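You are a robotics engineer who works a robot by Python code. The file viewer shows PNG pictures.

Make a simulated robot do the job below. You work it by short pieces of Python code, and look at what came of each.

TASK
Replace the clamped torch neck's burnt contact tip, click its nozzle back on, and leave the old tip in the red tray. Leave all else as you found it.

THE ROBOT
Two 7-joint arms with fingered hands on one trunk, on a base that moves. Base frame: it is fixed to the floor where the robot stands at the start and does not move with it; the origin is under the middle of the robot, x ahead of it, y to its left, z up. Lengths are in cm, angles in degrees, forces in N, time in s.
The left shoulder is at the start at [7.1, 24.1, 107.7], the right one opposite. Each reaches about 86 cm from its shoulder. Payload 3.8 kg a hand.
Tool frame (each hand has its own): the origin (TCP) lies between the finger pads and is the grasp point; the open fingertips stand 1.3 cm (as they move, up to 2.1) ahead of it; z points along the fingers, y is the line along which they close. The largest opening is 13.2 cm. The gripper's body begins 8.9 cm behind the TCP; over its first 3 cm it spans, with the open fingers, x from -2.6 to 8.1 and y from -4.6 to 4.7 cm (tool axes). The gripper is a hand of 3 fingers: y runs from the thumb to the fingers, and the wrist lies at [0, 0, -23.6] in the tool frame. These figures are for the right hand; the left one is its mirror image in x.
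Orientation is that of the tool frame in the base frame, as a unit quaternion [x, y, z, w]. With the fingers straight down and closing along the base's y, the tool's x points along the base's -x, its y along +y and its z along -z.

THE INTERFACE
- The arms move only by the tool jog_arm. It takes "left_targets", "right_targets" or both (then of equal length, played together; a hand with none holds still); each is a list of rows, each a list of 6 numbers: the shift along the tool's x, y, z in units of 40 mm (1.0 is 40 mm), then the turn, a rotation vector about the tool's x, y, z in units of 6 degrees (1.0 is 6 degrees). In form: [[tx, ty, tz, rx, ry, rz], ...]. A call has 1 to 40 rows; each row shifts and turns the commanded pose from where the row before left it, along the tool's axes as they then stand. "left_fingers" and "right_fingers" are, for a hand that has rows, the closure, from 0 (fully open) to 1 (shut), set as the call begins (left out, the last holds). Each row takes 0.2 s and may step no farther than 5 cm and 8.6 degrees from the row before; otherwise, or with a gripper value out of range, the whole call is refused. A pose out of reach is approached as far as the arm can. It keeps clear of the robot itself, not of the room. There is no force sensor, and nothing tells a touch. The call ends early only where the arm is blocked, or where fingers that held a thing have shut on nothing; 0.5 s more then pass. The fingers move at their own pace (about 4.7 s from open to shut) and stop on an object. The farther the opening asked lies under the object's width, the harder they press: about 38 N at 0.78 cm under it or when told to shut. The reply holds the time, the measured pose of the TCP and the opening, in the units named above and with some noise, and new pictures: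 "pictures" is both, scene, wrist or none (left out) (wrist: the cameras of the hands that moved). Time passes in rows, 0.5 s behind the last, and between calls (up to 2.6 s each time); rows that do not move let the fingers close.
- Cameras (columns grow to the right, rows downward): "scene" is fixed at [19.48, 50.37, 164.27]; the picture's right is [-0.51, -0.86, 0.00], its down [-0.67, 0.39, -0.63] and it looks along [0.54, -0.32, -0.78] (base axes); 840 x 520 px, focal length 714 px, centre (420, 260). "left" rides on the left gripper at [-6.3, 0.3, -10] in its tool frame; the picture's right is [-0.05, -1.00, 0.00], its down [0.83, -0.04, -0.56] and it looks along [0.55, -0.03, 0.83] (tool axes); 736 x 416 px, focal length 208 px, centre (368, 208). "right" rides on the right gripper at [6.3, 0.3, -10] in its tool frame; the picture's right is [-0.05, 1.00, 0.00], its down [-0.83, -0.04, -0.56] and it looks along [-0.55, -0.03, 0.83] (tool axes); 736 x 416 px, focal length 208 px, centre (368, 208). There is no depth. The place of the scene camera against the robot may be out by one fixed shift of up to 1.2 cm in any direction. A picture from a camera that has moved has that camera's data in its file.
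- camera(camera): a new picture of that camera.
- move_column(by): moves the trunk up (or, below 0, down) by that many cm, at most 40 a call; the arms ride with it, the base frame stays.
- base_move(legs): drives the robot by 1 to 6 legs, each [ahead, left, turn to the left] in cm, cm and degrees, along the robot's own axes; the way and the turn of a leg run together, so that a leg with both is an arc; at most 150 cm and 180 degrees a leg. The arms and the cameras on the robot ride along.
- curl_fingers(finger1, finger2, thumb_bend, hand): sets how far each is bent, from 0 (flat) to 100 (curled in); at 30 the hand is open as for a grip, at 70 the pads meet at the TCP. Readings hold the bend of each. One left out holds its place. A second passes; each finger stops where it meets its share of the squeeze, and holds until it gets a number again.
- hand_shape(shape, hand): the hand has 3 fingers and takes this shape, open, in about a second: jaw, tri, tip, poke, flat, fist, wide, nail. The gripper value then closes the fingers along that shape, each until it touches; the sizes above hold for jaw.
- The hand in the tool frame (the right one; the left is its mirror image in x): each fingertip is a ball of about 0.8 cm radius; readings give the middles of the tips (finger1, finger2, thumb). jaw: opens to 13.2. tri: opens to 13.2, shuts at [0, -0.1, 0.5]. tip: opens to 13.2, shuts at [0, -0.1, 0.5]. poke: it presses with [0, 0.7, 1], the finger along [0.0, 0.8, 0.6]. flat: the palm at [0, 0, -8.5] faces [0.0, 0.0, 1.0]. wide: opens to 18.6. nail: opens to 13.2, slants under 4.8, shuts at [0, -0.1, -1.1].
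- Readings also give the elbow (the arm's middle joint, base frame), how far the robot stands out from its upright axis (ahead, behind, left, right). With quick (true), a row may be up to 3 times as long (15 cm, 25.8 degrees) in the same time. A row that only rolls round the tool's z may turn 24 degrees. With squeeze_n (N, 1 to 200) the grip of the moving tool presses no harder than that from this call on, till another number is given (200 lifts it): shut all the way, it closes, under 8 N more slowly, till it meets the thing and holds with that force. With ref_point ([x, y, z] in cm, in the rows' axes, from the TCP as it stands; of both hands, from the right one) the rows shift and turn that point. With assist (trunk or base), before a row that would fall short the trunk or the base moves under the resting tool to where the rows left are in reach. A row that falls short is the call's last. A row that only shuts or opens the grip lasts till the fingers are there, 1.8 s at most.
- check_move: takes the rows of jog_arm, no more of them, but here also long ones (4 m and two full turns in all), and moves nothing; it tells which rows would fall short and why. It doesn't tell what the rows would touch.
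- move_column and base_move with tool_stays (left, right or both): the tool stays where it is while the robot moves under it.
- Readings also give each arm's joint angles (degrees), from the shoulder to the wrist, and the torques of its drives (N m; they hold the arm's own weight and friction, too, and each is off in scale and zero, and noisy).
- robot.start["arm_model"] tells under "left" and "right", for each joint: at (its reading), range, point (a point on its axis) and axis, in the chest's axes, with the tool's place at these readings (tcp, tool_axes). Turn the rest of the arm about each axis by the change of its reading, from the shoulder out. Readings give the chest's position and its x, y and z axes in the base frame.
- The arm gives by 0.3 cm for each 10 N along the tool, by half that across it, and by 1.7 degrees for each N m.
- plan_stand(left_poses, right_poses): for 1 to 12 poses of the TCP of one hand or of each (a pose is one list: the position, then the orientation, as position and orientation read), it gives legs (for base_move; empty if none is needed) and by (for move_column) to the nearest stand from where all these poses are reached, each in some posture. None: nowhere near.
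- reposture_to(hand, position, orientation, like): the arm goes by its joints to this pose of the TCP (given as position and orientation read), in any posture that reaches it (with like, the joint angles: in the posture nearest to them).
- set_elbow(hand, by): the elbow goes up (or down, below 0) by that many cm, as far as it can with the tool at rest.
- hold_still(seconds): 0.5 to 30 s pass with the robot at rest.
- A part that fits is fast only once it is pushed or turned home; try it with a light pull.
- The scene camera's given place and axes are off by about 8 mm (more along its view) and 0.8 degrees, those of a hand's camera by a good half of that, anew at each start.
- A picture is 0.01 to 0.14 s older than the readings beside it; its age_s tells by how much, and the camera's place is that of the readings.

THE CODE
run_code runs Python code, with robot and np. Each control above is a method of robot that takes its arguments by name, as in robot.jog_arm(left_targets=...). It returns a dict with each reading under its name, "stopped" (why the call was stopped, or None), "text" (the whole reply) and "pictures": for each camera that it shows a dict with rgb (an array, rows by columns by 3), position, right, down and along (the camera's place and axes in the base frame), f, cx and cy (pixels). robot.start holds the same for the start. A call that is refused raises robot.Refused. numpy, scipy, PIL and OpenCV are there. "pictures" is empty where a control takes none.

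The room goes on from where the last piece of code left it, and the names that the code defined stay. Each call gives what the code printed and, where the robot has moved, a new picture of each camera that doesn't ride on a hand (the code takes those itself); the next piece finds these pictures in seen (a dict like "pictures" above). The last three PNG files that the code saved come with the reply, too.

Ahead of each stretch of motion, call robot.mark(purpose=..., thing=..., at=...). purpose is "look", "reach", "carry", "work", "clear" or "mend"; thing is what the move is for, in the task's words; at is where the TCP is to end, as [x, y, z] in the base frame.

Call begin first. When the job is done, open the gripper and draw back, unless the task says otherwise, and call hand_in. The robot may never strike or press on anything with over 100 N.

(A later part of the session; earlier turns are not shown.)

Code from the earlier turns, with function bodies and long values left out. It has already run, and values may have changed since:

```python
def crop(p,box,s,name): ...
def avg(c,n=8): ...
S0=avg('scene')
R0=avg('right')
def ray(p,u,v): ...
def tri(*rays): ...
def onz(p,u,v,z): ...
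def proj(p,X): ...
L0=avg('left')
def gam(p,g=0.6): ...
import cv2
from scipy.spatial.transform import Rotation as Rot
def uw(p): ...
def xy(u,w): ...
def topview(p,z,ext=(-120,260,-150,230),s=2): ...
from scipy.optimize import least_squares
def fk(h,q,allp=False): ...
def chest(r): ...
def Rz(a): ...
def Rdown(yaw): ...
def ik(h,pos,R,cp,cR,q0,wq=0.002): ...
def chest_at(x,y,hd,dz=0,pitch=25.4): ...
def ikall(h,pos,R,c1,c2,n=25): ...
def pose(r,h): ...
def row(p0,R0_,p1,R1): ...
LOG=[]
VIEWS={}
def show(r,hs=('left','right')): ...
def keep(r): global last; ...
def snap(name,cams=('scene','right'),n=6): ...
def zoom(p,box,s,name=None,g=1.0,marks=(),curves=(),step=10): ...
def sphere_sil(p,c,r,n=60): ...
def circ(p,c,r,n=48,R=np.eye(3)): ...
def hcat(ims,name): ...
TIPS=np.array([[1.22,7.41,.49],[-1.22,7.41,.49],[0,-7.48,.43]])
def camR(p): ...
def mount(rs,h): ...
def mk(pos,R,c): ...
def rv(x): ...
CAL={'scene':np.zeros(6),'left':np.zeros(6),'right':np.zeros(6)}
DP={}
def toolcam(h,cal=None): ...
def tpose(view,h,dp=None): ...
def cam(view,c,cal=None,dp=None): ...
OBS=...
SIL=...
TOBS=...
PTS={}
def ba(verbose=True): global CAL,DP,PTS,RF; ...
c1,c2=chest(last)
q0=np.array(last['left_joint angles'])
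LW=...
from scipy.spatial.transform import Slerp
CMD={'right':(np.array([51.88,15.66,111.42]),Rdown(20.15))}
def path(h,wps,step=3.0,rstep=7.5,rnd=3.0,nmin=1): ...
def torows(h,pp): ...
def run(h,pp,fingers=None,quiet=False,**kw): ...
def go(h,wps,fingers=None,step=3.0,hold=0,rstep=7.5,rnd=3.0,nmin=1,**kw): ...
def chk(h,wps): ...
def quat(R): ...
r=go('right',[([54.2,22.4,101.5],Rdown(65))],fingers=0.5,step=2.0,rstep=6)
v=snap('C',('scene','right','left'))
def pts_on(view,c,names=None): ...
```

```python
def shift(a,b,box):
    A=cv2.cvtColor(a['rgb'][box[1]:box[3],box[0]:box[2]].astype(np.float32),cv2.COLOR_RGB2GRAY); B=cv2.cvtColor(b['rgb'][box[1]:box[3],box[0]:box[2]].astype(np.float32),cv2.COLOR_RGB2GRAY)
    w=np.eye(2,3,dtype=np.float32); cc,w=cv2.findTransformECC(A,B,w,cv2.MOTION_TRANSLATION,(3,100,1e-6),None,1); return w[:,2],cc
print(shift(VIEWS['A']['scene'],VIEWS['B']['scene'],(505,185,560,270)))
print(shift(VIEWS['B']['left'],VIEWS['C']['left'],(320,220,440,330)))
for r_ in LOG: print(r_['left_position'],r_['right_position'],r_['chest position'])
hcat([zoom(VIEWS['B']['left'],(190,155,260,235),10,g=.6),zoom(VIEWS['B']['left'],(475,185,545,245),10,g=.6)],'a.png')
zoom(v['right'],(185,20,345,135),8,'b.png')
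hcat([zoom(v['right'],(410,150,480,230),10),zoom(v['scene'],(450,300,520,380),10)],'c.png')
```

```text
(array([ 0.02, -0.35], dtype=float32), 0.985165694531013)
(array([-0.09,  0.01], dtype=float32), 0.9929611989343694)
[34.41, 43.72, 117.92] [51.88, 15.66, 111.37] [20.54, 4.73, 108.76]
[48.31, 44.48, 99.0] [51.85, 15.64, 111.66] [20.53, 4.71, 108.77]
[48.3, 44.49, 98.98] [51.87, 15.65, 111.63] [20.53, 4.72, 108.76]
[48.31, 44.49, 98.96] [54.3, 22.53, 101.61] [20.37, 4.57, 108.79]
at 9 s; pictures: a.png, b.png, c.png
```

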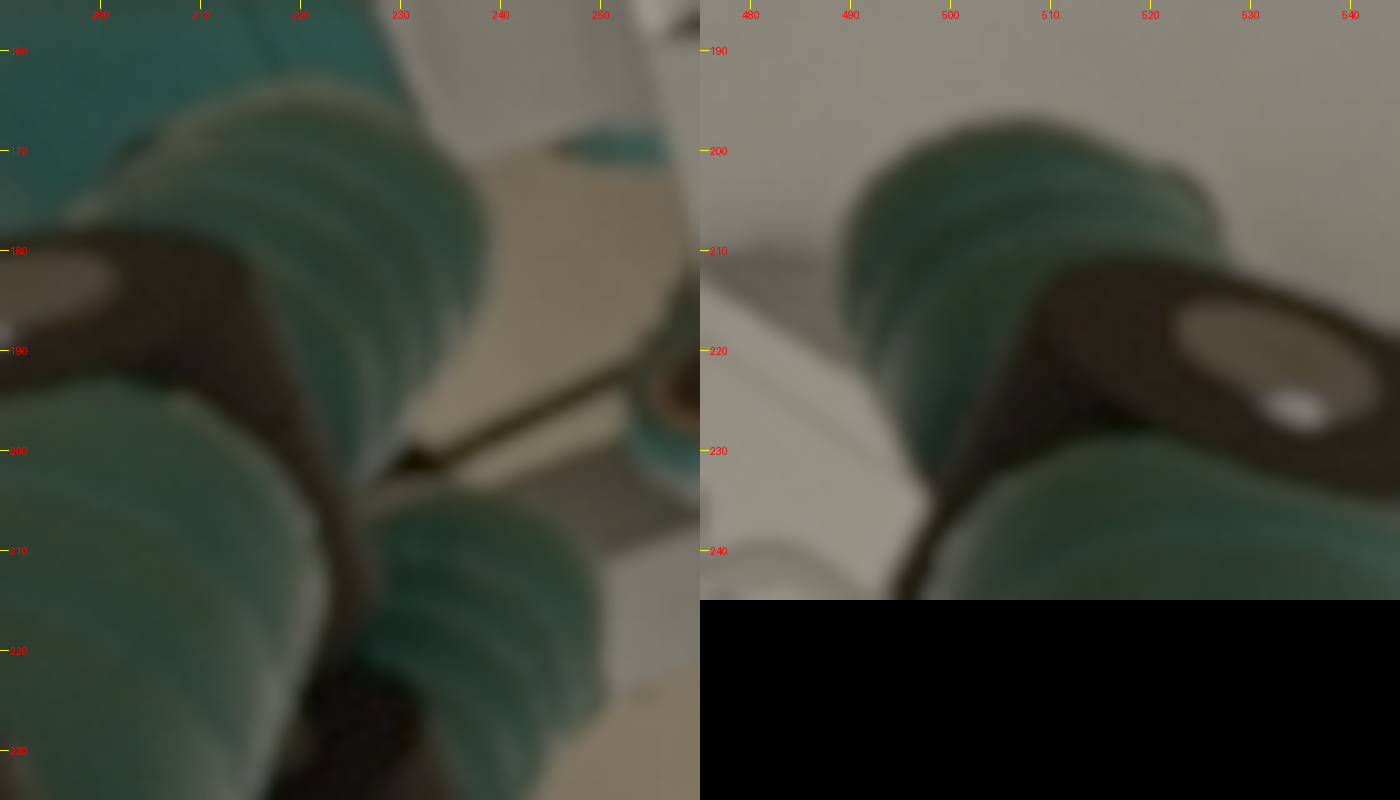

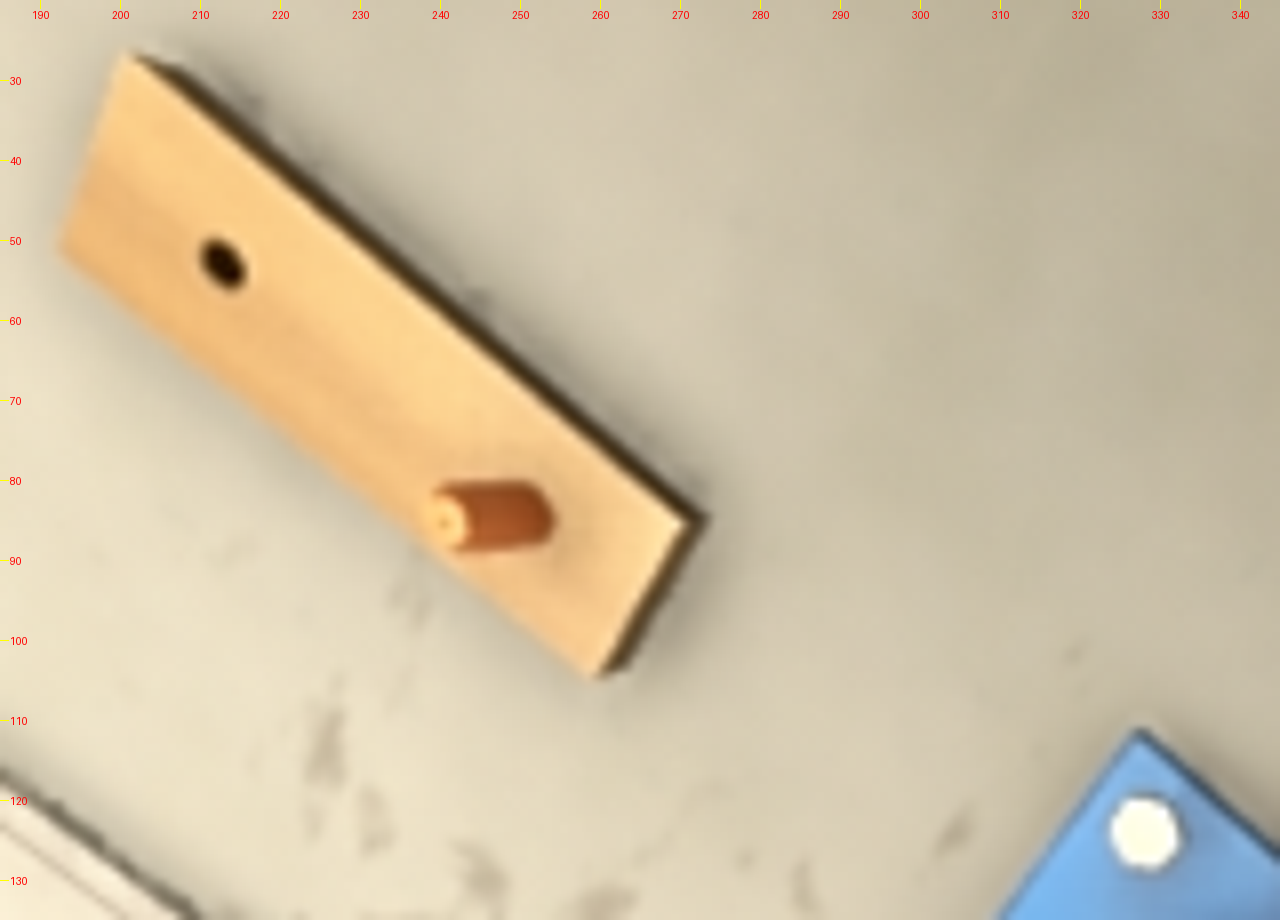

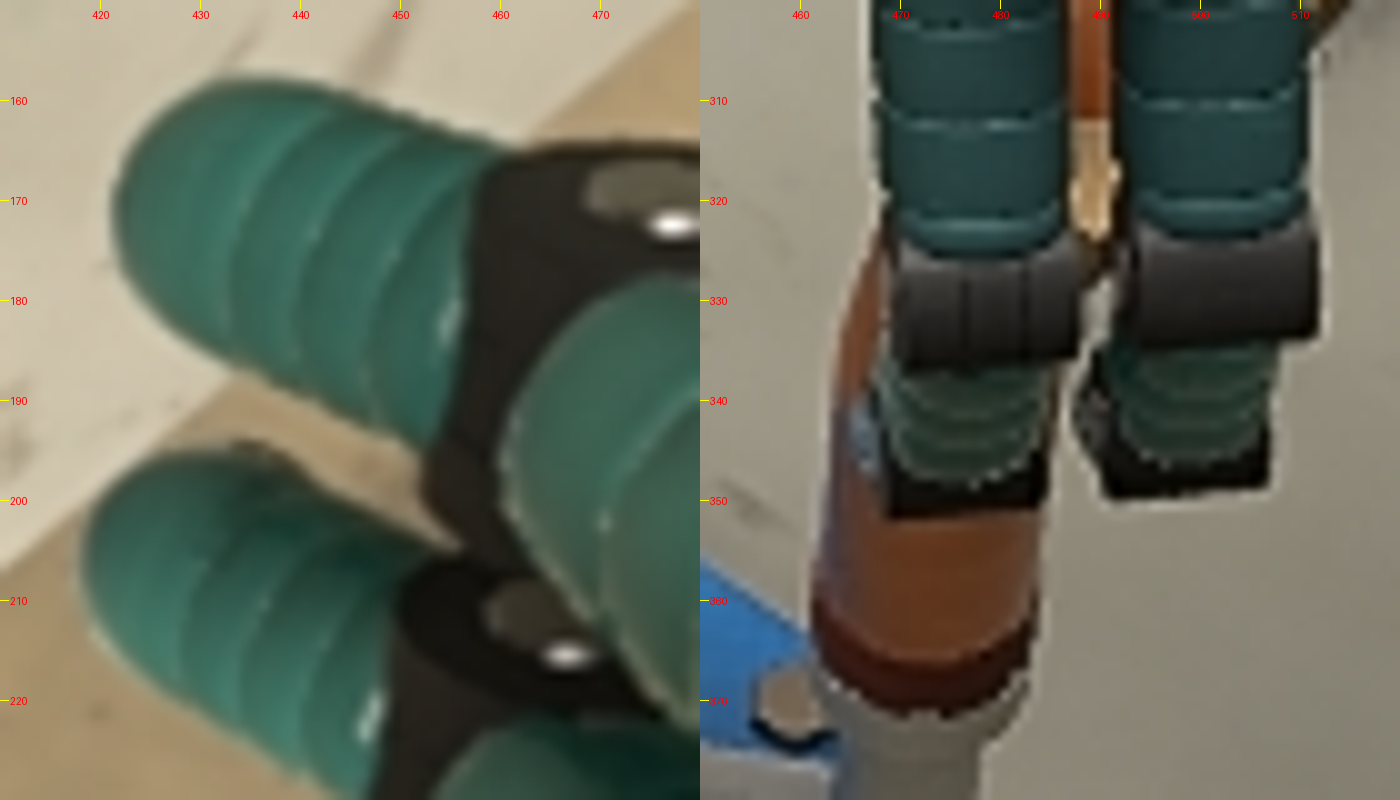

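```python
OBS[('C','right')]=dict(bNR=(328.1,123.9),bFR=(297.3,165.0),bFL=(334.0,191.8),bT=(326.3,173.5),noz=(363.0,174.3),hole=(212.8,52.9),tip=(240.5,85.2),hNR=(200.3,26.5,.6),hFR=(191.8,51,.6),hFL=(259.3,105,.6),hNL=(270.5,85.2,.6))
OBS[('0','scene')].update(hNL=(489,324.2,.6),hFL=(472.2,313,.6),hFR=(508,275,.6))
OBS[('B','left')]=dict(bNL=(375.9,236.1,.5),bFL=(422.4,237.6,.5),bT=(399.6,271.7,.5),noz=(341.3,370.8,.5),hole=(380.6,308.9,.5),tip=(383,307.2,.7),kFL=(378.9,341.5,.6))
TL=TIPS*[-1,1,1]
SIL+=[('left',TL[0],[(214,164.2),(221,163),(229,165.2),(235.5,170.5),(238.8,178),(237.5,186)]),('left',TL[1],[(233,203.6),(241,204.8),(247.5,209.5),(250.5,216.5),(250,223)]),('left',TL[2],[(513,197.5),(506,196.6),(498,199),(491.5,204),(489,211),(490,218)]),
('right',np.array([1.22,4.15,.5]),[(436,157.6),(428,159.8),(423,164.6),(421.1,171),(423,178),(428,183.5)]),('right',np.array([-1.22,4.12,.5]),[(429,195),(423,197.3),(419.3,201.5),(418.1,207),(419.8,212.5),(424,217.3)]),('right',np.array([0,-4.12,.42]),[(291,182.6),(298,184.6),(303.2,189.8),(305.4,197),(303.5,203.7)])]
def ba(verbose=True,only=None):
    global CAL,DP,PTS,RF
    names=sorted({n for o in OBS.values() for n in o if sum(n in o2 for o2 in OBS.values())>1})
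    vk=sorted({k for k in OBS if k[1]!='scene'}|{(t[0],t[2]) for t in TOBS})
    X0=[tri(*[ray(cam(*k),*o[n][:2]) for k,o in OBS.items() if n in o])[0] for n in names]
    def un(x):
        cal={c:x[6*i:6*i+6] for i,c in enumerate(['scene','left','right'])}
        dp={k:x[19+6*i:25+6*i] for i,k in enumerate(vk)}
        return cal,x[18],dp,dict(zip(names,x[19+6*len(vk):].reshape(-1,3)))
    def f(x,lab=None):
        cal,rf,dp,pts=un(x); res=[cal['scene']/[.7,.7,.7,.6,.6,.6],cal['left']/[.4,.4,.4,.4,.4,.4],cal['right']/[.4,.4,.4,.4,.4,.4],[(rf-.82)/.02]]
        for k in vk: res.append(dp[k]/np.array([.04,.04,.04,.1,.1,.1])/(3 if k[0]=='A' else 1))
        for k,o in OBS.items():
            c=cam(*k,cal,dp)
            for n,uv in o.items():
                if n in pts:
                    e=proj(c,pts[n])-uv[:2]; res.append(e/(uv[2] if len(uv)>2 else 0.6 if n[0] in 'wc' else 0.3))
                    if lab is not None and np.abs(e).max()>0.6: lab.append((k,n,e))
        for h,t,uvs in SIL:
            c=toolcam(h,cal); es=[]
            for uv in uvs:
                o,d=ray(c,*uv); w_=t-o; es.append(np.sqrt(w_@w_-(w_@d)**2)-rf)
            res.append(np.array(es)/0.05)
            if lab is not None and np.abs(es).max()>0.06: lab.append((h,t,np.array(es)))
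        for vw,c,h,t,uv,sg in TOBS:
            p,R=tpose(vw,h,dp); e=proj(cam(vw,c,cal,dp),p+R@t)-uv; res.append(e/sg)
            if lab is not None and np.abs(e).max()>0.8: lab.append((vw,c,t,e))
        return np.concatenate(res)
    x0=np.r_[CAL['scene'],CAL['left'],CAL['right'],.82,np.zeros(6*len(vk)),np.ravel(X0)]
    s=least_squares(f,x0,loss='soft_l1',f_scale=2,max_nfev=30); CAL,RF,DP,PTS=un(s.x)
    sd=un(np.sqrt(np.diag(np.linalg.inv(s.jac.T@s.jac)))); lab=[]; f(s.x,lab)
    if verbose:
        print('cost',s.cost,len(s.fun)-len(x0),'rf',RF)
        for c in CAL: print(c,CAL[c],'+-',sd[0][c])
        for n in names:
            if n[0] not in 'wk' and (only is None or n in only): print(n,PTS[n],'+-',sd[3][n],uw(PTS[n]))
        for k in DP: print(k,DP[k])
        for l in lab: print(l)
ba()
N=PTS['noz'];T=PTS['tip']
def rings(c,P,prof): return [circ(c,np.array(P)+[0,0,dz],r) for dz,r in prof]
NP=[(0,1.04),(-2.2,1.3),(-7.6,1.3),(-8.6,1.3)]; TP=[(0,.3),(-.5,.45),(-2.6,.45)]
cc=cam('C','right'); cs=cam('0','scene'); cl=cam('B','left')
hcat([zoom(cc,(335,115,395,195),10,curves=rings(cc,N,NP)),zoom(cs,(450,305,500,385),10,curves=rings(cs,N,NP)),zoom(cl,(325,295,365,375),10,g=.6,curves=rings(cl,N,NP))],'a.png')
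hcat([zoom(cc,(230,70,262,100),20,curves=rings(cc,T,TP)),zoom(cs,(475,290,505,320),20,curves=rings(cs,T,TP)),zoom(cc,(203,38,223,68),20,curves=[circ(cc,PTS['hole'],.3)])],'b.png')
```

```text
cost 34.041040931703556 123 rf 0.7875122618727598
scene [-0.61  0.3  -0.19  0.28  0.03  0.06] +- [0.26 0.2  0.25 0.16 0.15 0.13]
left [0.22 0.06 1.27 0.18 0.03 0.06] +- [0.04 0.06 0.05 0.18 0.22 0.13]
right [-0.21  0.16 -0.06  0.24  0.09 -0.15] +- [0.03 0.04 0.05 0.13 0.16 0.1 ]
bFL [64.98 30.41 79.2 ] +- [0.11 0.09 0.15] [ 27.79 -13.04]
bFR [67.54 23.3  79.29] +- [0.21 0.11 0.33] [ 27.75 -20.59]
bNL [56.88 27.5  79.33] +- [0.14 0.13 0.27] [ 19.19 -12.99]
bNR [59.5  20.35 79.19] +- [0.1  0.08 0.16] [ 19.19 -20.6 ]
bT [62.27 25.39 84.09] +- [0.09 0.07 0.12] [ 23.52 -16.82]
cTL [ 84.4   42.59 104.58] +- [0.22 0.14 0.16] [50.22 -8.28]
hFL [66.58 13.68 79.31] +- [0.23 0.13 0.41] [ 23.55 -29.3 ]
hFR [69.64  5.2  79.38] +- [0.46 0.34 0.78] [ 23.5  -38.31]
hNL [63.7  12.58 79.12] +- [0.2  0.14 0.41] [ 20.46 -29.34]
hole [67.52  6.56 79.4 ] +- [0.13 0.11 0.18] [ 21.98 -36.3 ]
noz [54.28 22.47 98.43] +- [0.05 0.05 0.08] [ 15.02 -16.82]
tip [65.82 11.24 82.  ] +- [0.12 0.09 0.16] [ 21.99 -31.32]
('0', 'right') [ 0.01  0.01 -0.    0.07 -0.02 -0.01]
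('A', 'right') [ 0.08  0.05  0.07 -0.07 -0.03 -0.11]
('B', 'left') [0.02 0.02 0.   0.01 0.02 0.09]
('C', 'right') [-0.04 -0.04 -0.   -0.05  0.01 -0.02]
('right', array([ 0.  , -7.48,  0.43]), array([ 0.06,  0.06,  0.02, -0.01,  0.02,  0.08]))
('right', array([1.22, 7.41, 0.49]), array([-0.08, -0.05, -0.04, -0.04, -0.02,  0.02]))
('left', array([-1.22,  7.41,  0.49]), array([-0.08, -0.03, -0.01, -0.  ,  0.  ,  0.01]))
('left', array([-0.  , -7.48,  0.43]), array([ 0.07,  0.05, -0.  , -0.01, -0.03,  0.  ]))
('right', array([1.22, 4.15, 0.5 ]), array([-0.09, -0.03,  0.02,  0.04,  0.03,  0.04]))
('right', array([-1.22,  4.12,  0.5 ]), array([-0.  ,  0.01,  0.  , -0.02, -0.06, -0.07]))
('right', array([ 0.  , -4.12,  0.42]), array([ 0.06,  0.01, -0.05, -0.07, -0.06]))
('A', 'scene', array([ 0.  , -7.48,  0.43]), array([0.87, 0.11]))
at 9 s; pictures: a.png, b.png
```

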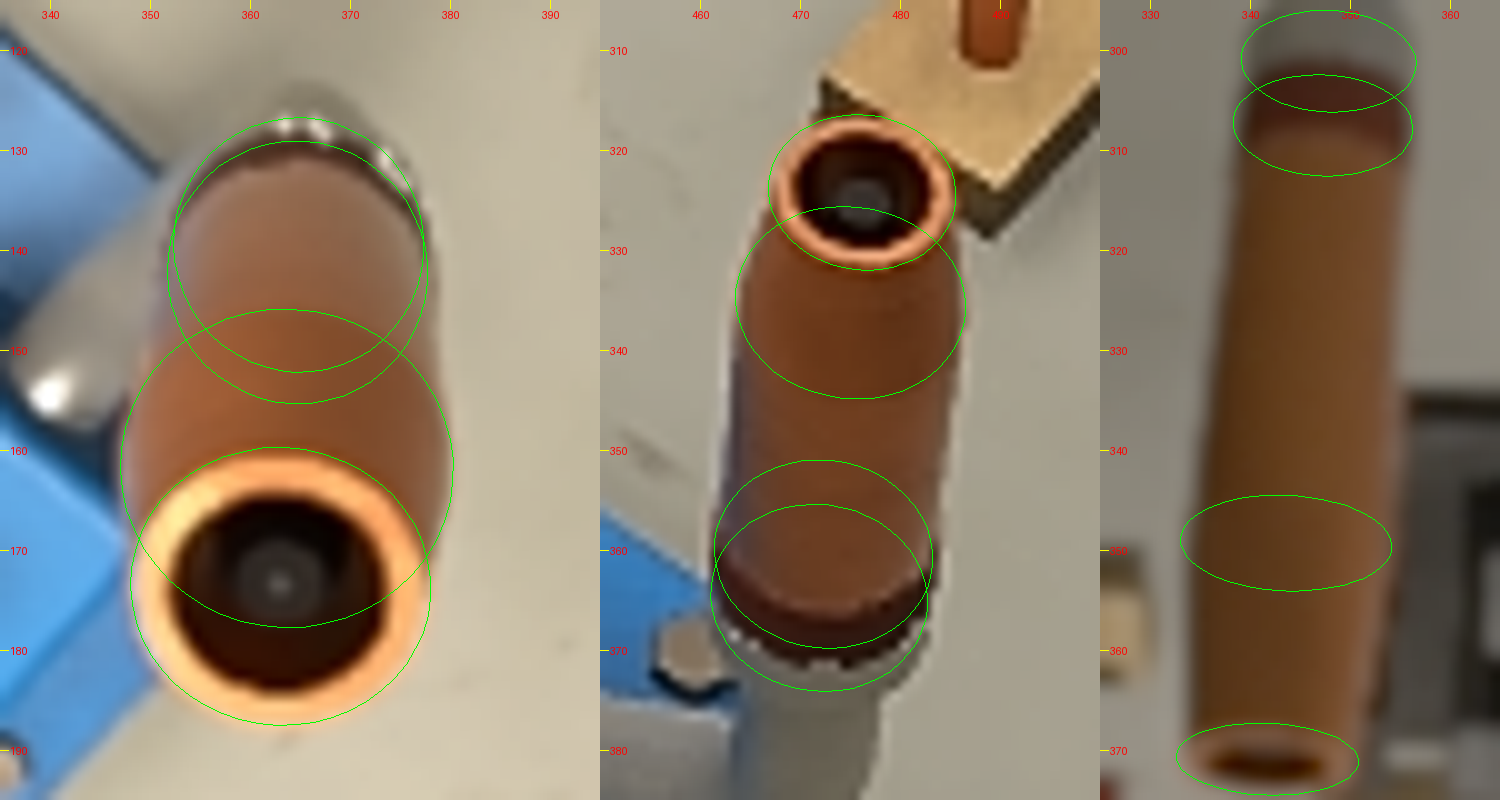

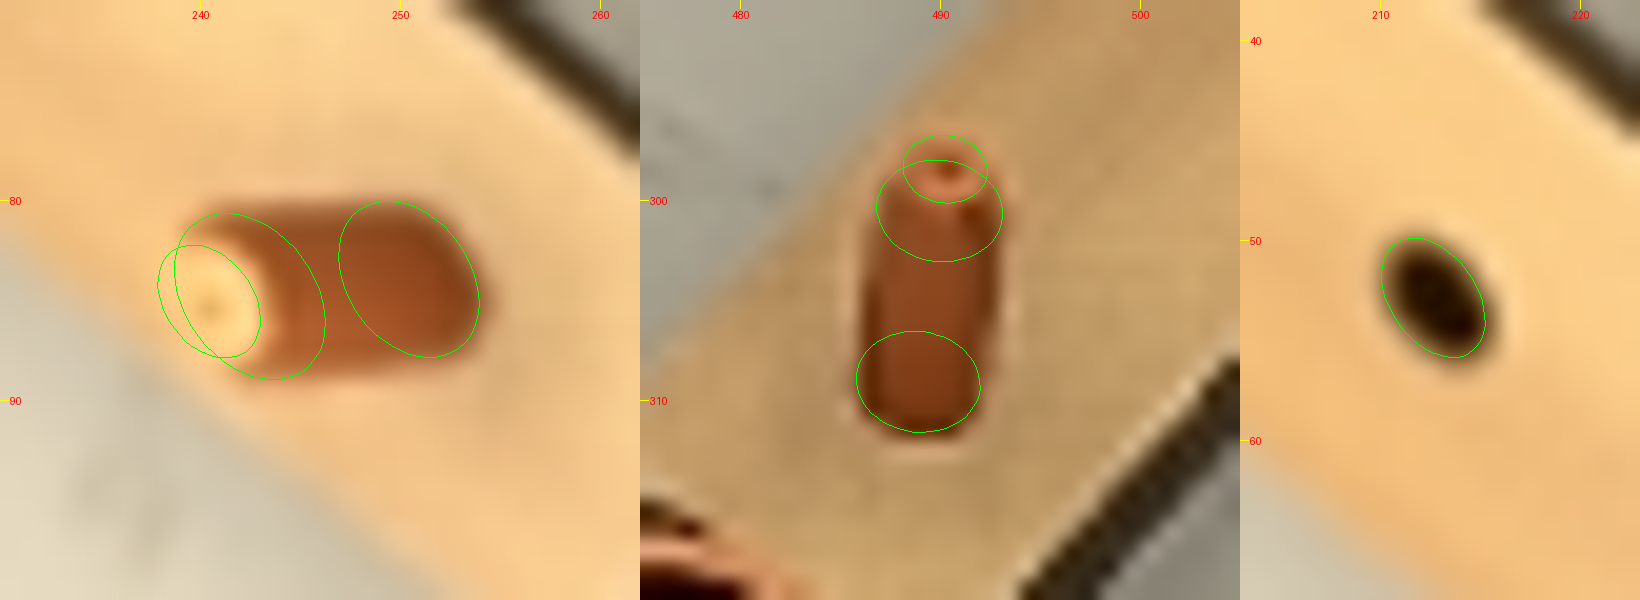

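```python
def rebase(h,rot=True):
    p,R=pose(last,h); CMD[h]=(p,R if rot else CMD[h][1])
rebase('right')
RN=Rdown(65); GN=np.array([54.28,22.47,94.6])-RN@[0,.17,0]
r=go('right',[(GN,RN)],fingers=0.72,step=1.6)
v=snap('D',('scene','right','left'))
cc=cam('D','right'); NP=[(0,1.0),(-2.2,1.25),(-6.8,1.25),(-7.8,1.25)]
p,R=pose(r,'right'); print('nozzle in tool',R.T@(N-p))
zoom(cc,(250,130,490,310),5,'a.png',curves=rings(cc,N,NP)+[sphere_sil(cc,p+R@t,.8) for t in r['right_fingertips']])
```

```text
t 10.4 stopped None base [16.73, 3.36, 19.8] chest [20.32, 4.67, 108.66]
right [54.48 22.33 94.66] yaw,tilt y,x [64.99  0.38  0.17] gap 3.62 jaw [59.0, 59.0, 59.0] [[1.2, 2.69, 0.61], [-1.22, 2.64, 0.53], [0.05, -2.8, 0.4]]
   q [121.3, 34.5, -69.7, 99.9, 100.3, -94.8, -42.0] tau [13.94, 4.28, 5.84, -0.1, 0.04, 0.05, 0.13]
   cmd [54.43 22.4  94.6 ] err [ 0.05 -0.07  0.06]
nozzle in tool [-0.04  0.26 -3.77]
at 10 s; pictures: scene, a.png
```

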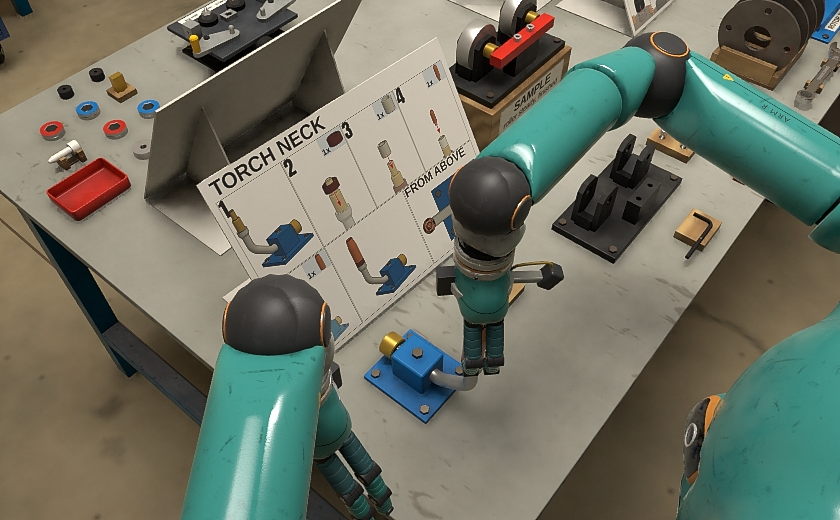

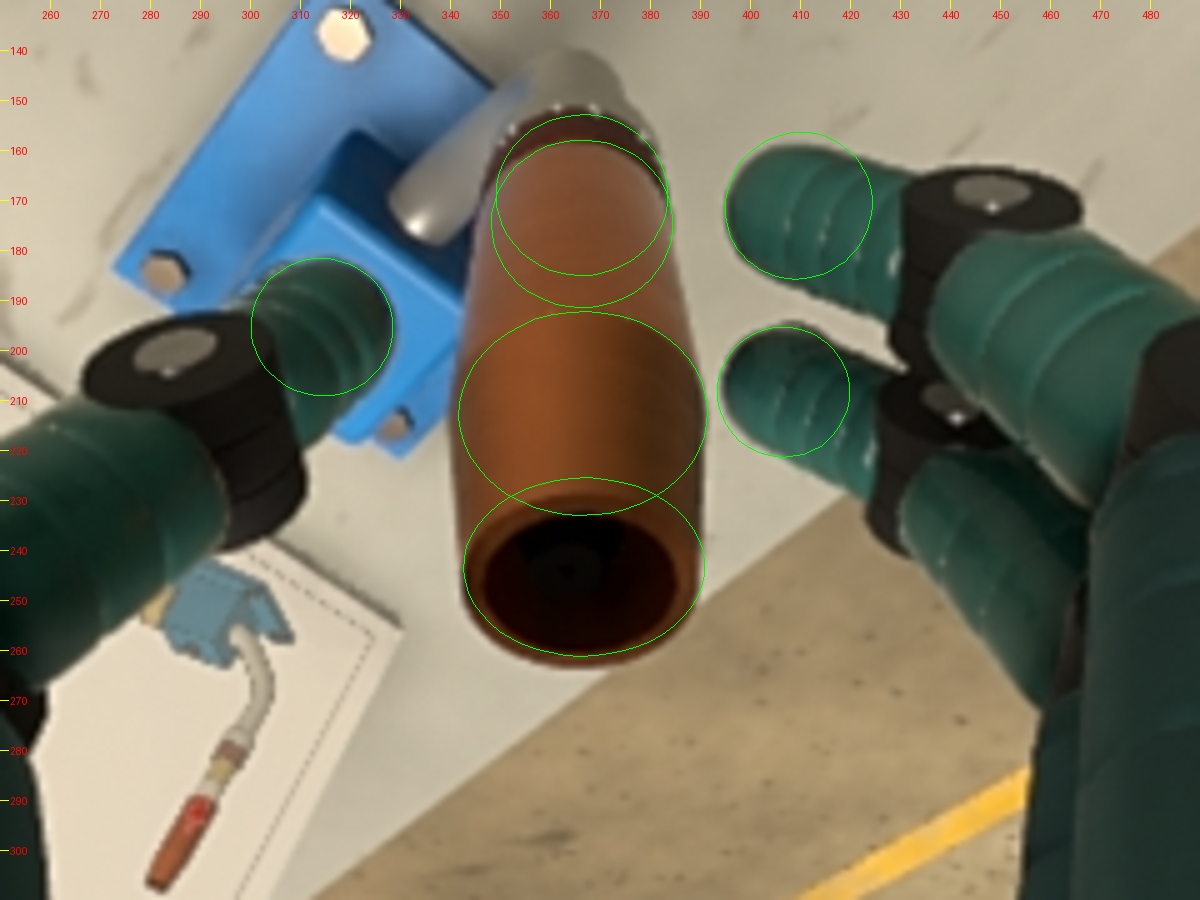

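```python
r=go('right',[],fingers=1.0,hold=1,squeeze_n=35)
v=snap('E',('right','left'))
robot.mark(purpose='work',thing='nozzle',at=[float(GN[0]),float(GN[1]),103.5])
r=go('right',[(GN+[0,0,1.8],RN)],step=0.4)
v=snap('F',('right','left'))
hcat([zoom(VIEWS[k]['right'],(290,130,450,290),5) for k in 'EF'],'a.png')
hcat([zoom(VIEWS[k]['left'],(295,260,395,400),6,g=.6) for k in 'EF'],'b.png')
```

```text
t 12.6 stopped None base [16.73, 3.36, 19.8] chest [20.37, 4.67, 108.65]
right [54.29 22.3  94.57] yaw,tilt y,x [64.93  0.32  0.07] gap 1.79 jaw [66.0, 65.0, 64.0] [[1.22, 1.53, 0.46], [-1.22, 1.52, 0.58], [-0.03, -1.73, 0.33]]
   q [121.2, 34.5, -69.7, 100.0, 100.2, -94.8, -42.0] tau [16.26, 3.3, 7.53, -0.16, 0.25, 0.37, 0.11]
   cmd [54.43 22.4  94.6 ] err [-0.14 -0.1  -0.03]
t 14.7 stopped None base [16.73, 3.36, 19.8] chest [20.33, 4.67, 108.66]
right [54.36 22.23 96.39] yaw,tilt y,x [64.99  0.38  0.17] gap 1.78 jaw [66.0, 65.0, 64.0] [[1.22, 1.53, 0.46], [-1.22, 1.52, 0.58], [0.03, -1.6, 0.32]]
   q [122.6, 34.7, -68.4, 99.1, 101.8, -96.4, -42.3] tau [14.16, 4.52, 5.91, -0.3, 0.04, 0.08, 0.11]
   cmd [54.43 22.4  96.4 ] err [-0.07 -0.17 -0.01]
at 15 s; pictures: scene, a.png, b.png
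```

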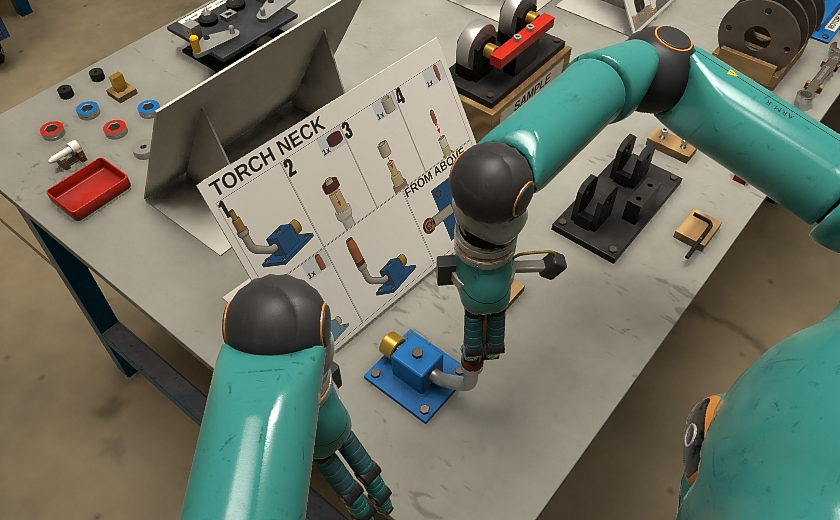

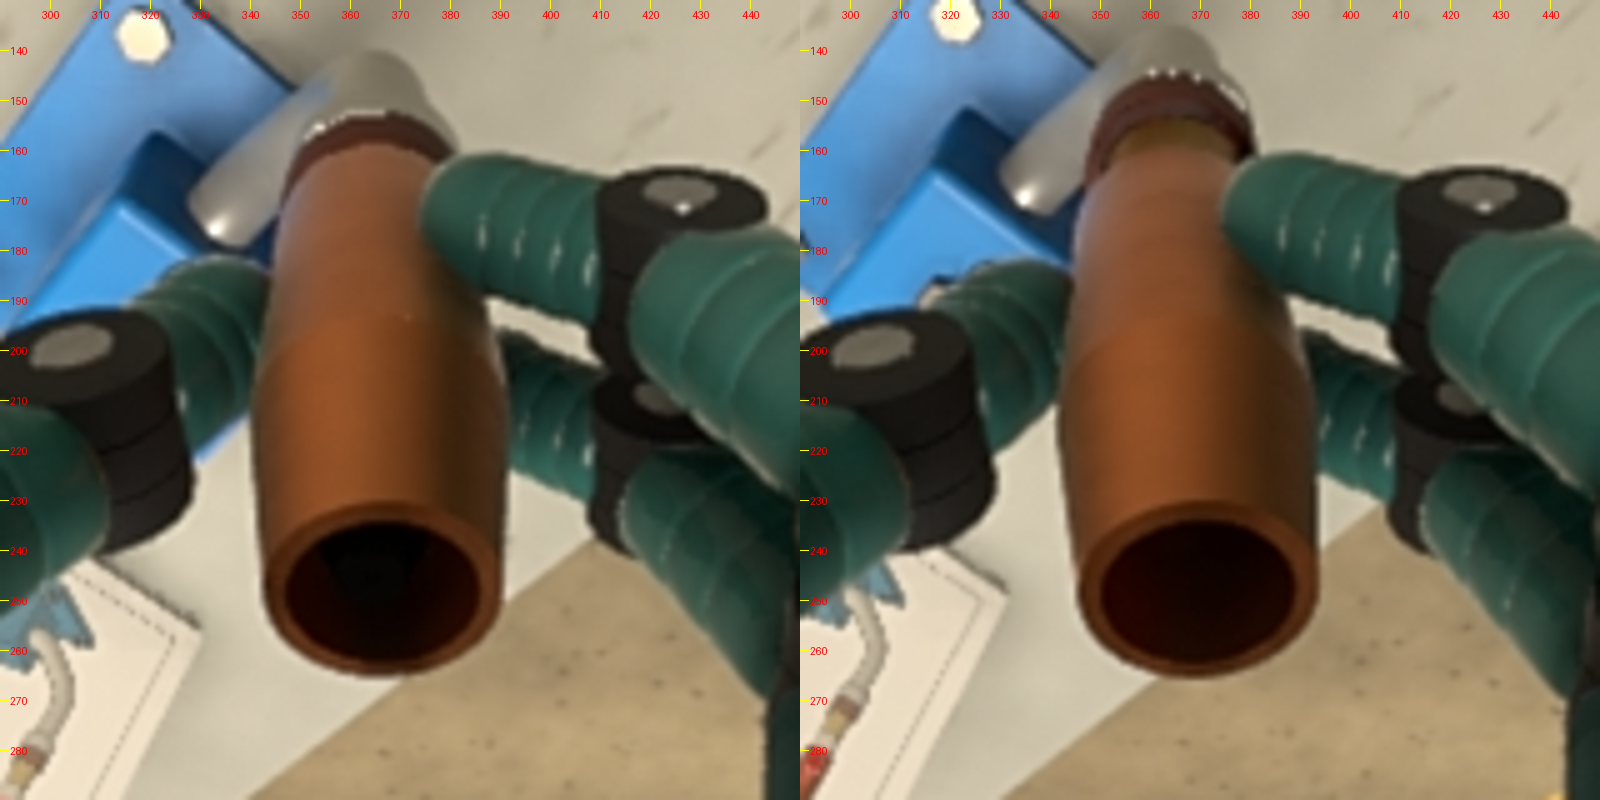

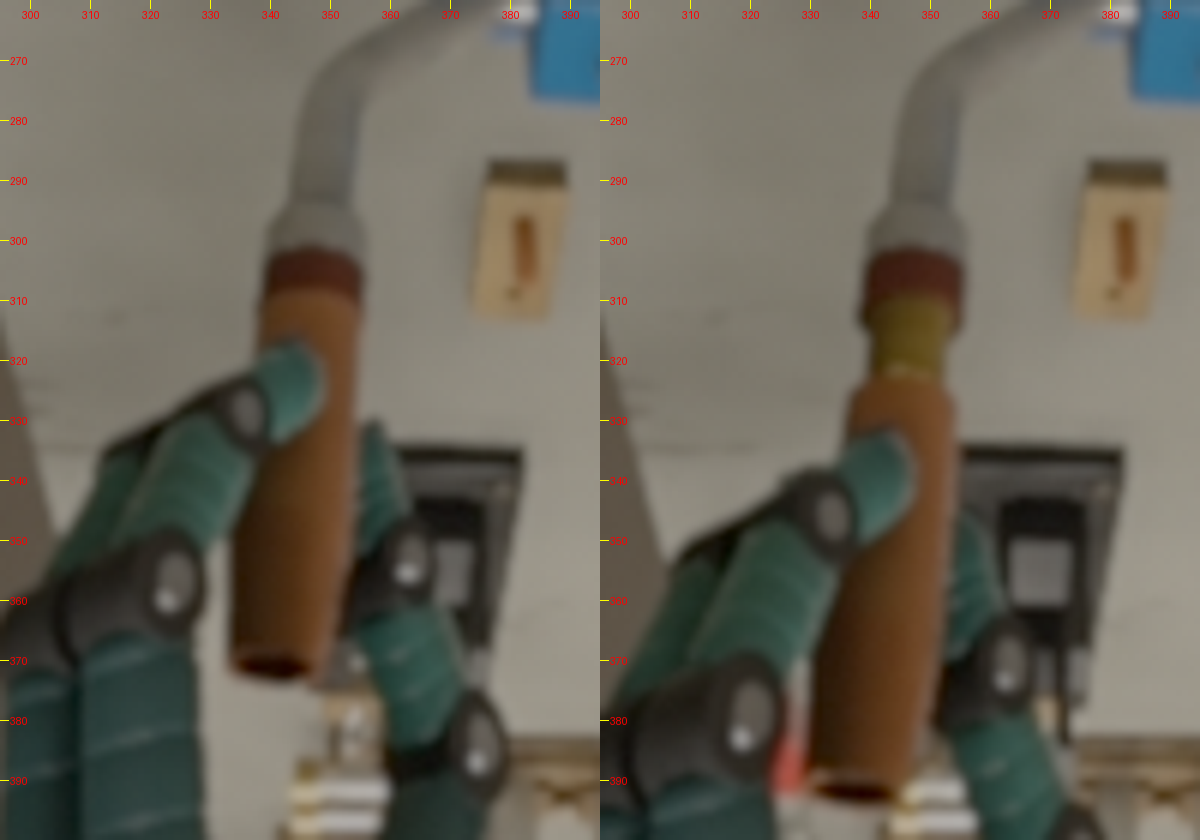

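```python
hcat([zoom(VIEWS['A']['right'],(485,15,515,45),12),zoom(VIEWS['C']['right'],(495,105,525,135),12),zoom(VIEWS['B']['left'],(245,145,275,175),12,g=.6),zoom(R0,(535,70,565,100),12)],'a.png')
hcat([zoom(VIEWS['A']['right'],(250,195,280,225),12),zoom(VIEWS['C']['right'],(72,30,102,60),12),zoom(S0,(485,200,515,230),12),zoom(L0,(350,62,380,92),12,g=.6)],'b.png')
print(pts_on('D','right',['bNR','bFR','bFL','tip','hole','hNL','hFL','hFR','hNR']))
zoom(VIEWS['D']['right'],(120,0,340,200),6,'c.png')
```

```text
{'bFL': array([328.32, 214.38]), 'bFR': array([283.29, 184.47]), 'bNR': array([319.5 , 136.41]), 'hFL': array([232.75, 113.27]), 'hFR': array([139.72,  44.69]), 'hNL': array([245.04,  89.38]), 'hole': array([167.14,  47.46]), 'tip': array([203.26,  89.39])}
at 15 s; pictures: a.png, b.png, c.png
```

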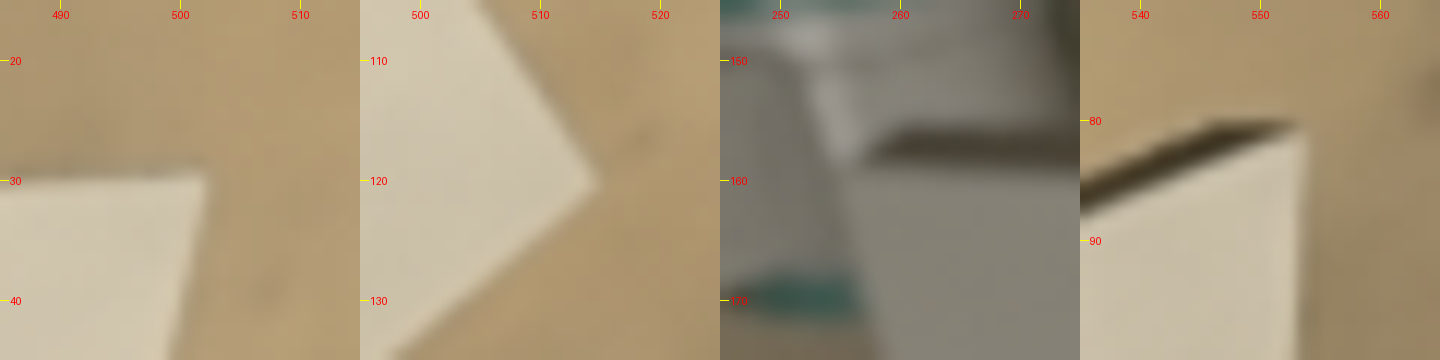

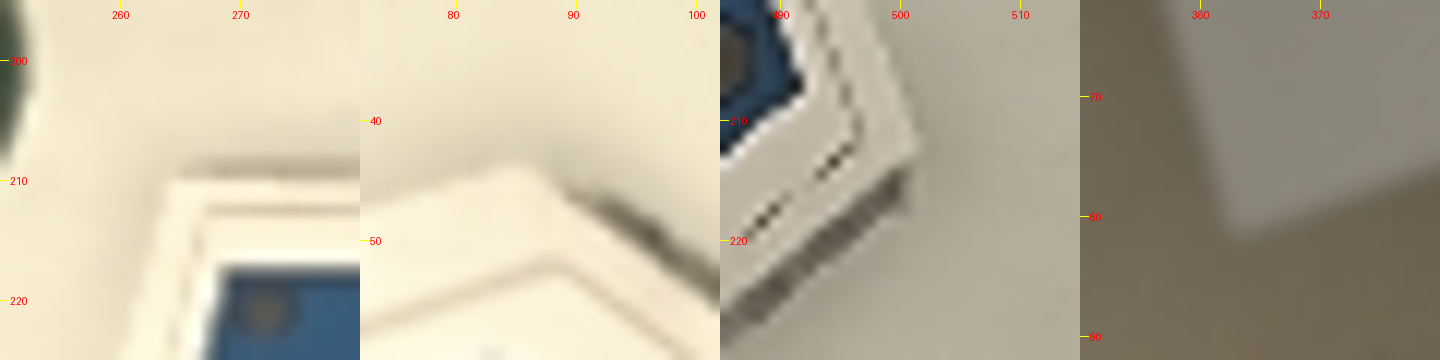

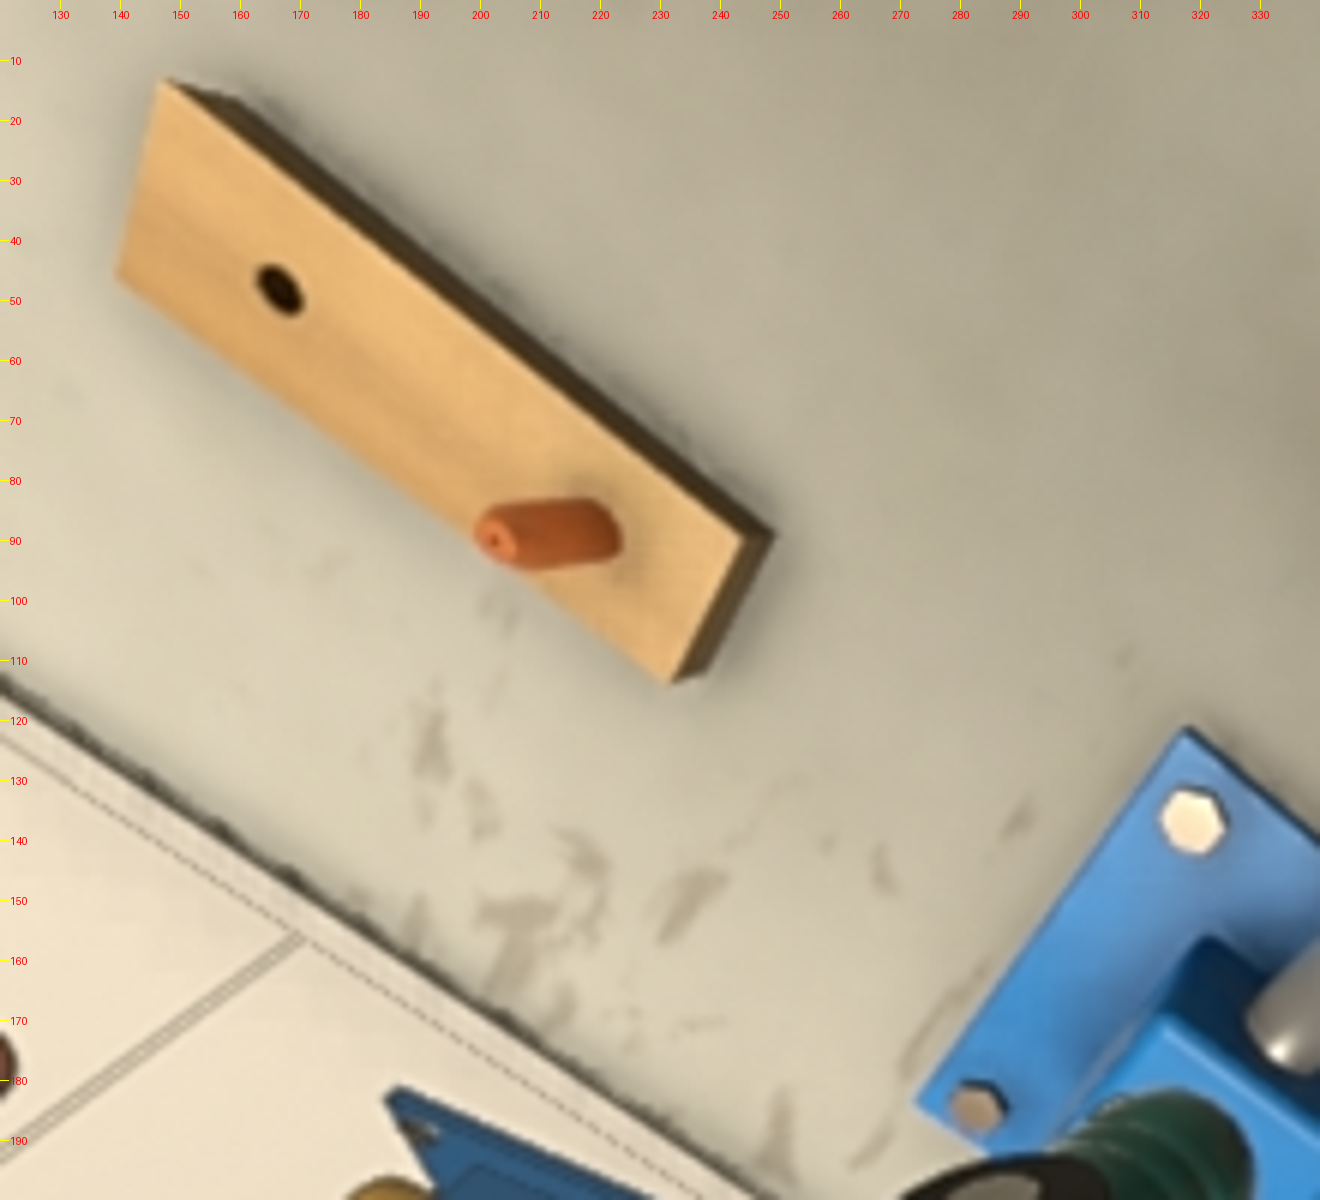

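```python
OBS[('A','right')].update(tc=(502.3,29.3,.5),cBR=(264.2,209.8))
OBS[('C','right')].update(tc=(515.2,120.4,.5),cBR=(86,43.2))
OBS[('B','left')].update(tc=(256,158.6,.7))
OBS[('0','right')].update(tc=(553.7,80.6,.5))
OBS[('0','left')]=dict(tc=(362.4,82.3,.5))
OBS[('0','scene')].update(cBR=(501.8,212.3))
OBS[('D','right')]=dict(bNR=(318.8,136.9),bFR=(282.7,184.7),hole=(166.6,48.3),tip=(202.5,90),hNR=(146.7,12.7,.6),hFR=(138.8,45.8,.6),hFL=(231.5,114.2,.6),hNL=(243.7,89.8,.6),noz=(366.1,246.3,1.5))
ba(only=['tc','cBR','noz','tip','hole','bNR'])
NS=np.r_[xy(11,-37),84.0]
chk('right',[(GN+[0,0,9.5],RN),(np.r_[xy(13,-27),103],None),(NS,None),(NS-[0,0,3],None)])
```

```text
cost 41.71185958678504 150 rf 0.7867573669910934
scene [-0.64  0.33 -0.08  0.28  0.04  0.09] +- [0.24 0.18 0.23 0.14 0.13 0.12]
left [ 0.22  0.02  1.24  0.27 -0.1  -0.03] +- [0.04 0.05 0.05 0.13 0.17 0.11]
right [-0.22  0.18 -0.05  0.27  0.01 -0.12] +- [0.03 0.04 0.05 0.12 0.13 0.1 ]
bNR [59.56 20.33 79.14] +- [0.07 0.06 0.14] [ 19.24 -20.64]
cBR [81.51 -2.05 78.37] +- [0.48 0.33 0.56] [ 32.16 -49.2 ]
hole [67.58  6.51 79.33] +- [0.11 0.09 0.15] [ 22.02 -36.38]
noz [54.3  22.46 98.45] +- [0.04 0.04 0.07] [ 15.03 -16.83]
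tc [34.43 33.27 77.86] +- [0.07 0.07 0.14] [0.09 0.15]
tip [65.87 11.2  81.95] +- [0.1  0.07 0.14] [ 22.03 -31.38]
('0', 'left') [ 0.01  0.01 -0.    0.03 -0.04  0.  ]
('0', 'right') [ 0.02  0.01 -0.01  0.07 -0.05 -0.02]
('A', 'right') [ 0.09  0.04  0.1  -0.04 -0.05 -0.09]
('B', 'left') [ 0.01  0.02  0.03 -0.03  0.01  0.12]
('C', 'right') [-0.02 -0.04 -0.01 -0.09 -0.03  0.  ]
('D', 'right') [-0.04 -0.01 -0.01 -0.01  0.06 -0.03]
(('0', 'scene'), 'hFL', array([-0.27, -0.62]))
(('B', 'left'), 'tc', array([-1.66, -0.31]))
(('D', 'right'), 'noz', array([-0.37, -0.67]))
('right', array([ 0.  , -7.48,  0.43]), array([0.06, 0.07, 0.03, 0.  , 0.02, 0.08]))
('right', array([1.22, 7.41, 0.49]), array([-0.09, -0.05, -0.04, -0.04, -0.02,  0.03]))
('left', array([-1.22,  7.41,  0.49]), array([-0.08, -0.03, -0.02, -0.02, -0.01,  0.01]))
('left', array([-0.  , -7.48,  0.43]), array([ 0.09,  0.06,  0.  , -0.02, -0.04, -0.02]))
('right', array([1.22, 4.15, 0.5 ]), array([-0.09, -0.03,  0.02,  0.04,  0.03,  0.04]))
('right', array([-1.22,  4.12,  0.5 ]), array([-0.  ,  0.01,  0.  , -0.02, -0.06, -0.07]))
('right', array([ 0.  , -4.12,  0.42]), array([ 0.06,  0.02, -0.04, -0.06, -0.06]))
every row is in reach
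right fingertips at the last pose, as now bent (base frame): [[55.4, 1.6, 80.4], [56.3, 3.8, 80.4], [58.7, 1.4, 80.6]]
at 15 s; pictures: scene
```

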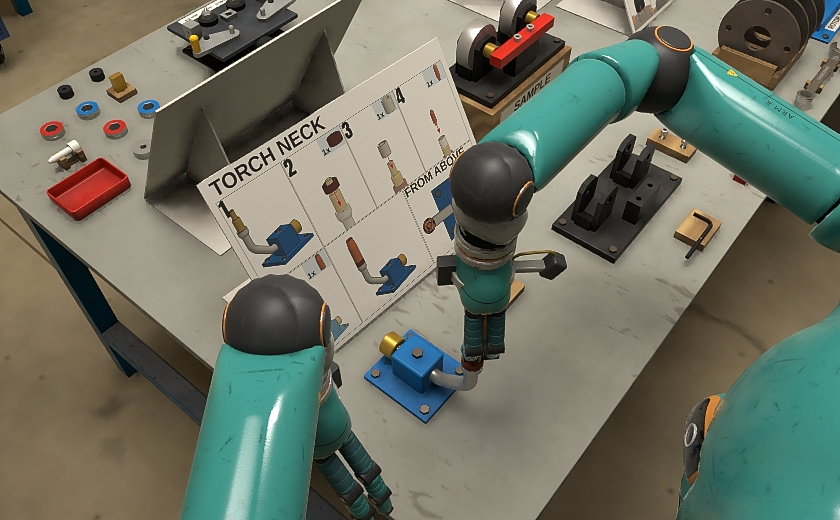

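```python
r=go('right',[(GN+[0.03,0.08,8.3],RN)],step=1.3)
v=snap('G',('right','left','scene'))
hcat([zoom(v['right'],(290,100,450,290),5),zoom(v['left'],(295,260,395,416),6,g=.6)],'a.png')
```

```text
t 16.6 stopped None base [16.73, 3.36, 19.8] chest [20.31, 4.67, 108.69]
right [ 54.3   22.4  102.84] yaw,tilt y,x [64.99  0.38  0.17] gap 1.78 jaw [66.0, 65.0, 64.0] [[1.22, 1.53, 0.46], [-1.22, 1.52, 0.58], [0.03, -1.6, 0.32]]
   q [128.4, 35.0, -64.8, 94.0, 107.3, -101.7, -44.1] tau [14.18, 4.11, 5.84, -1.26, 0.04, -0.07, 0.08]
   cmd [ 54.46  22.48 102.9 ] err [-0.16 -0.08 -0.06]
at 17 s; pictures: scene, a.png
```

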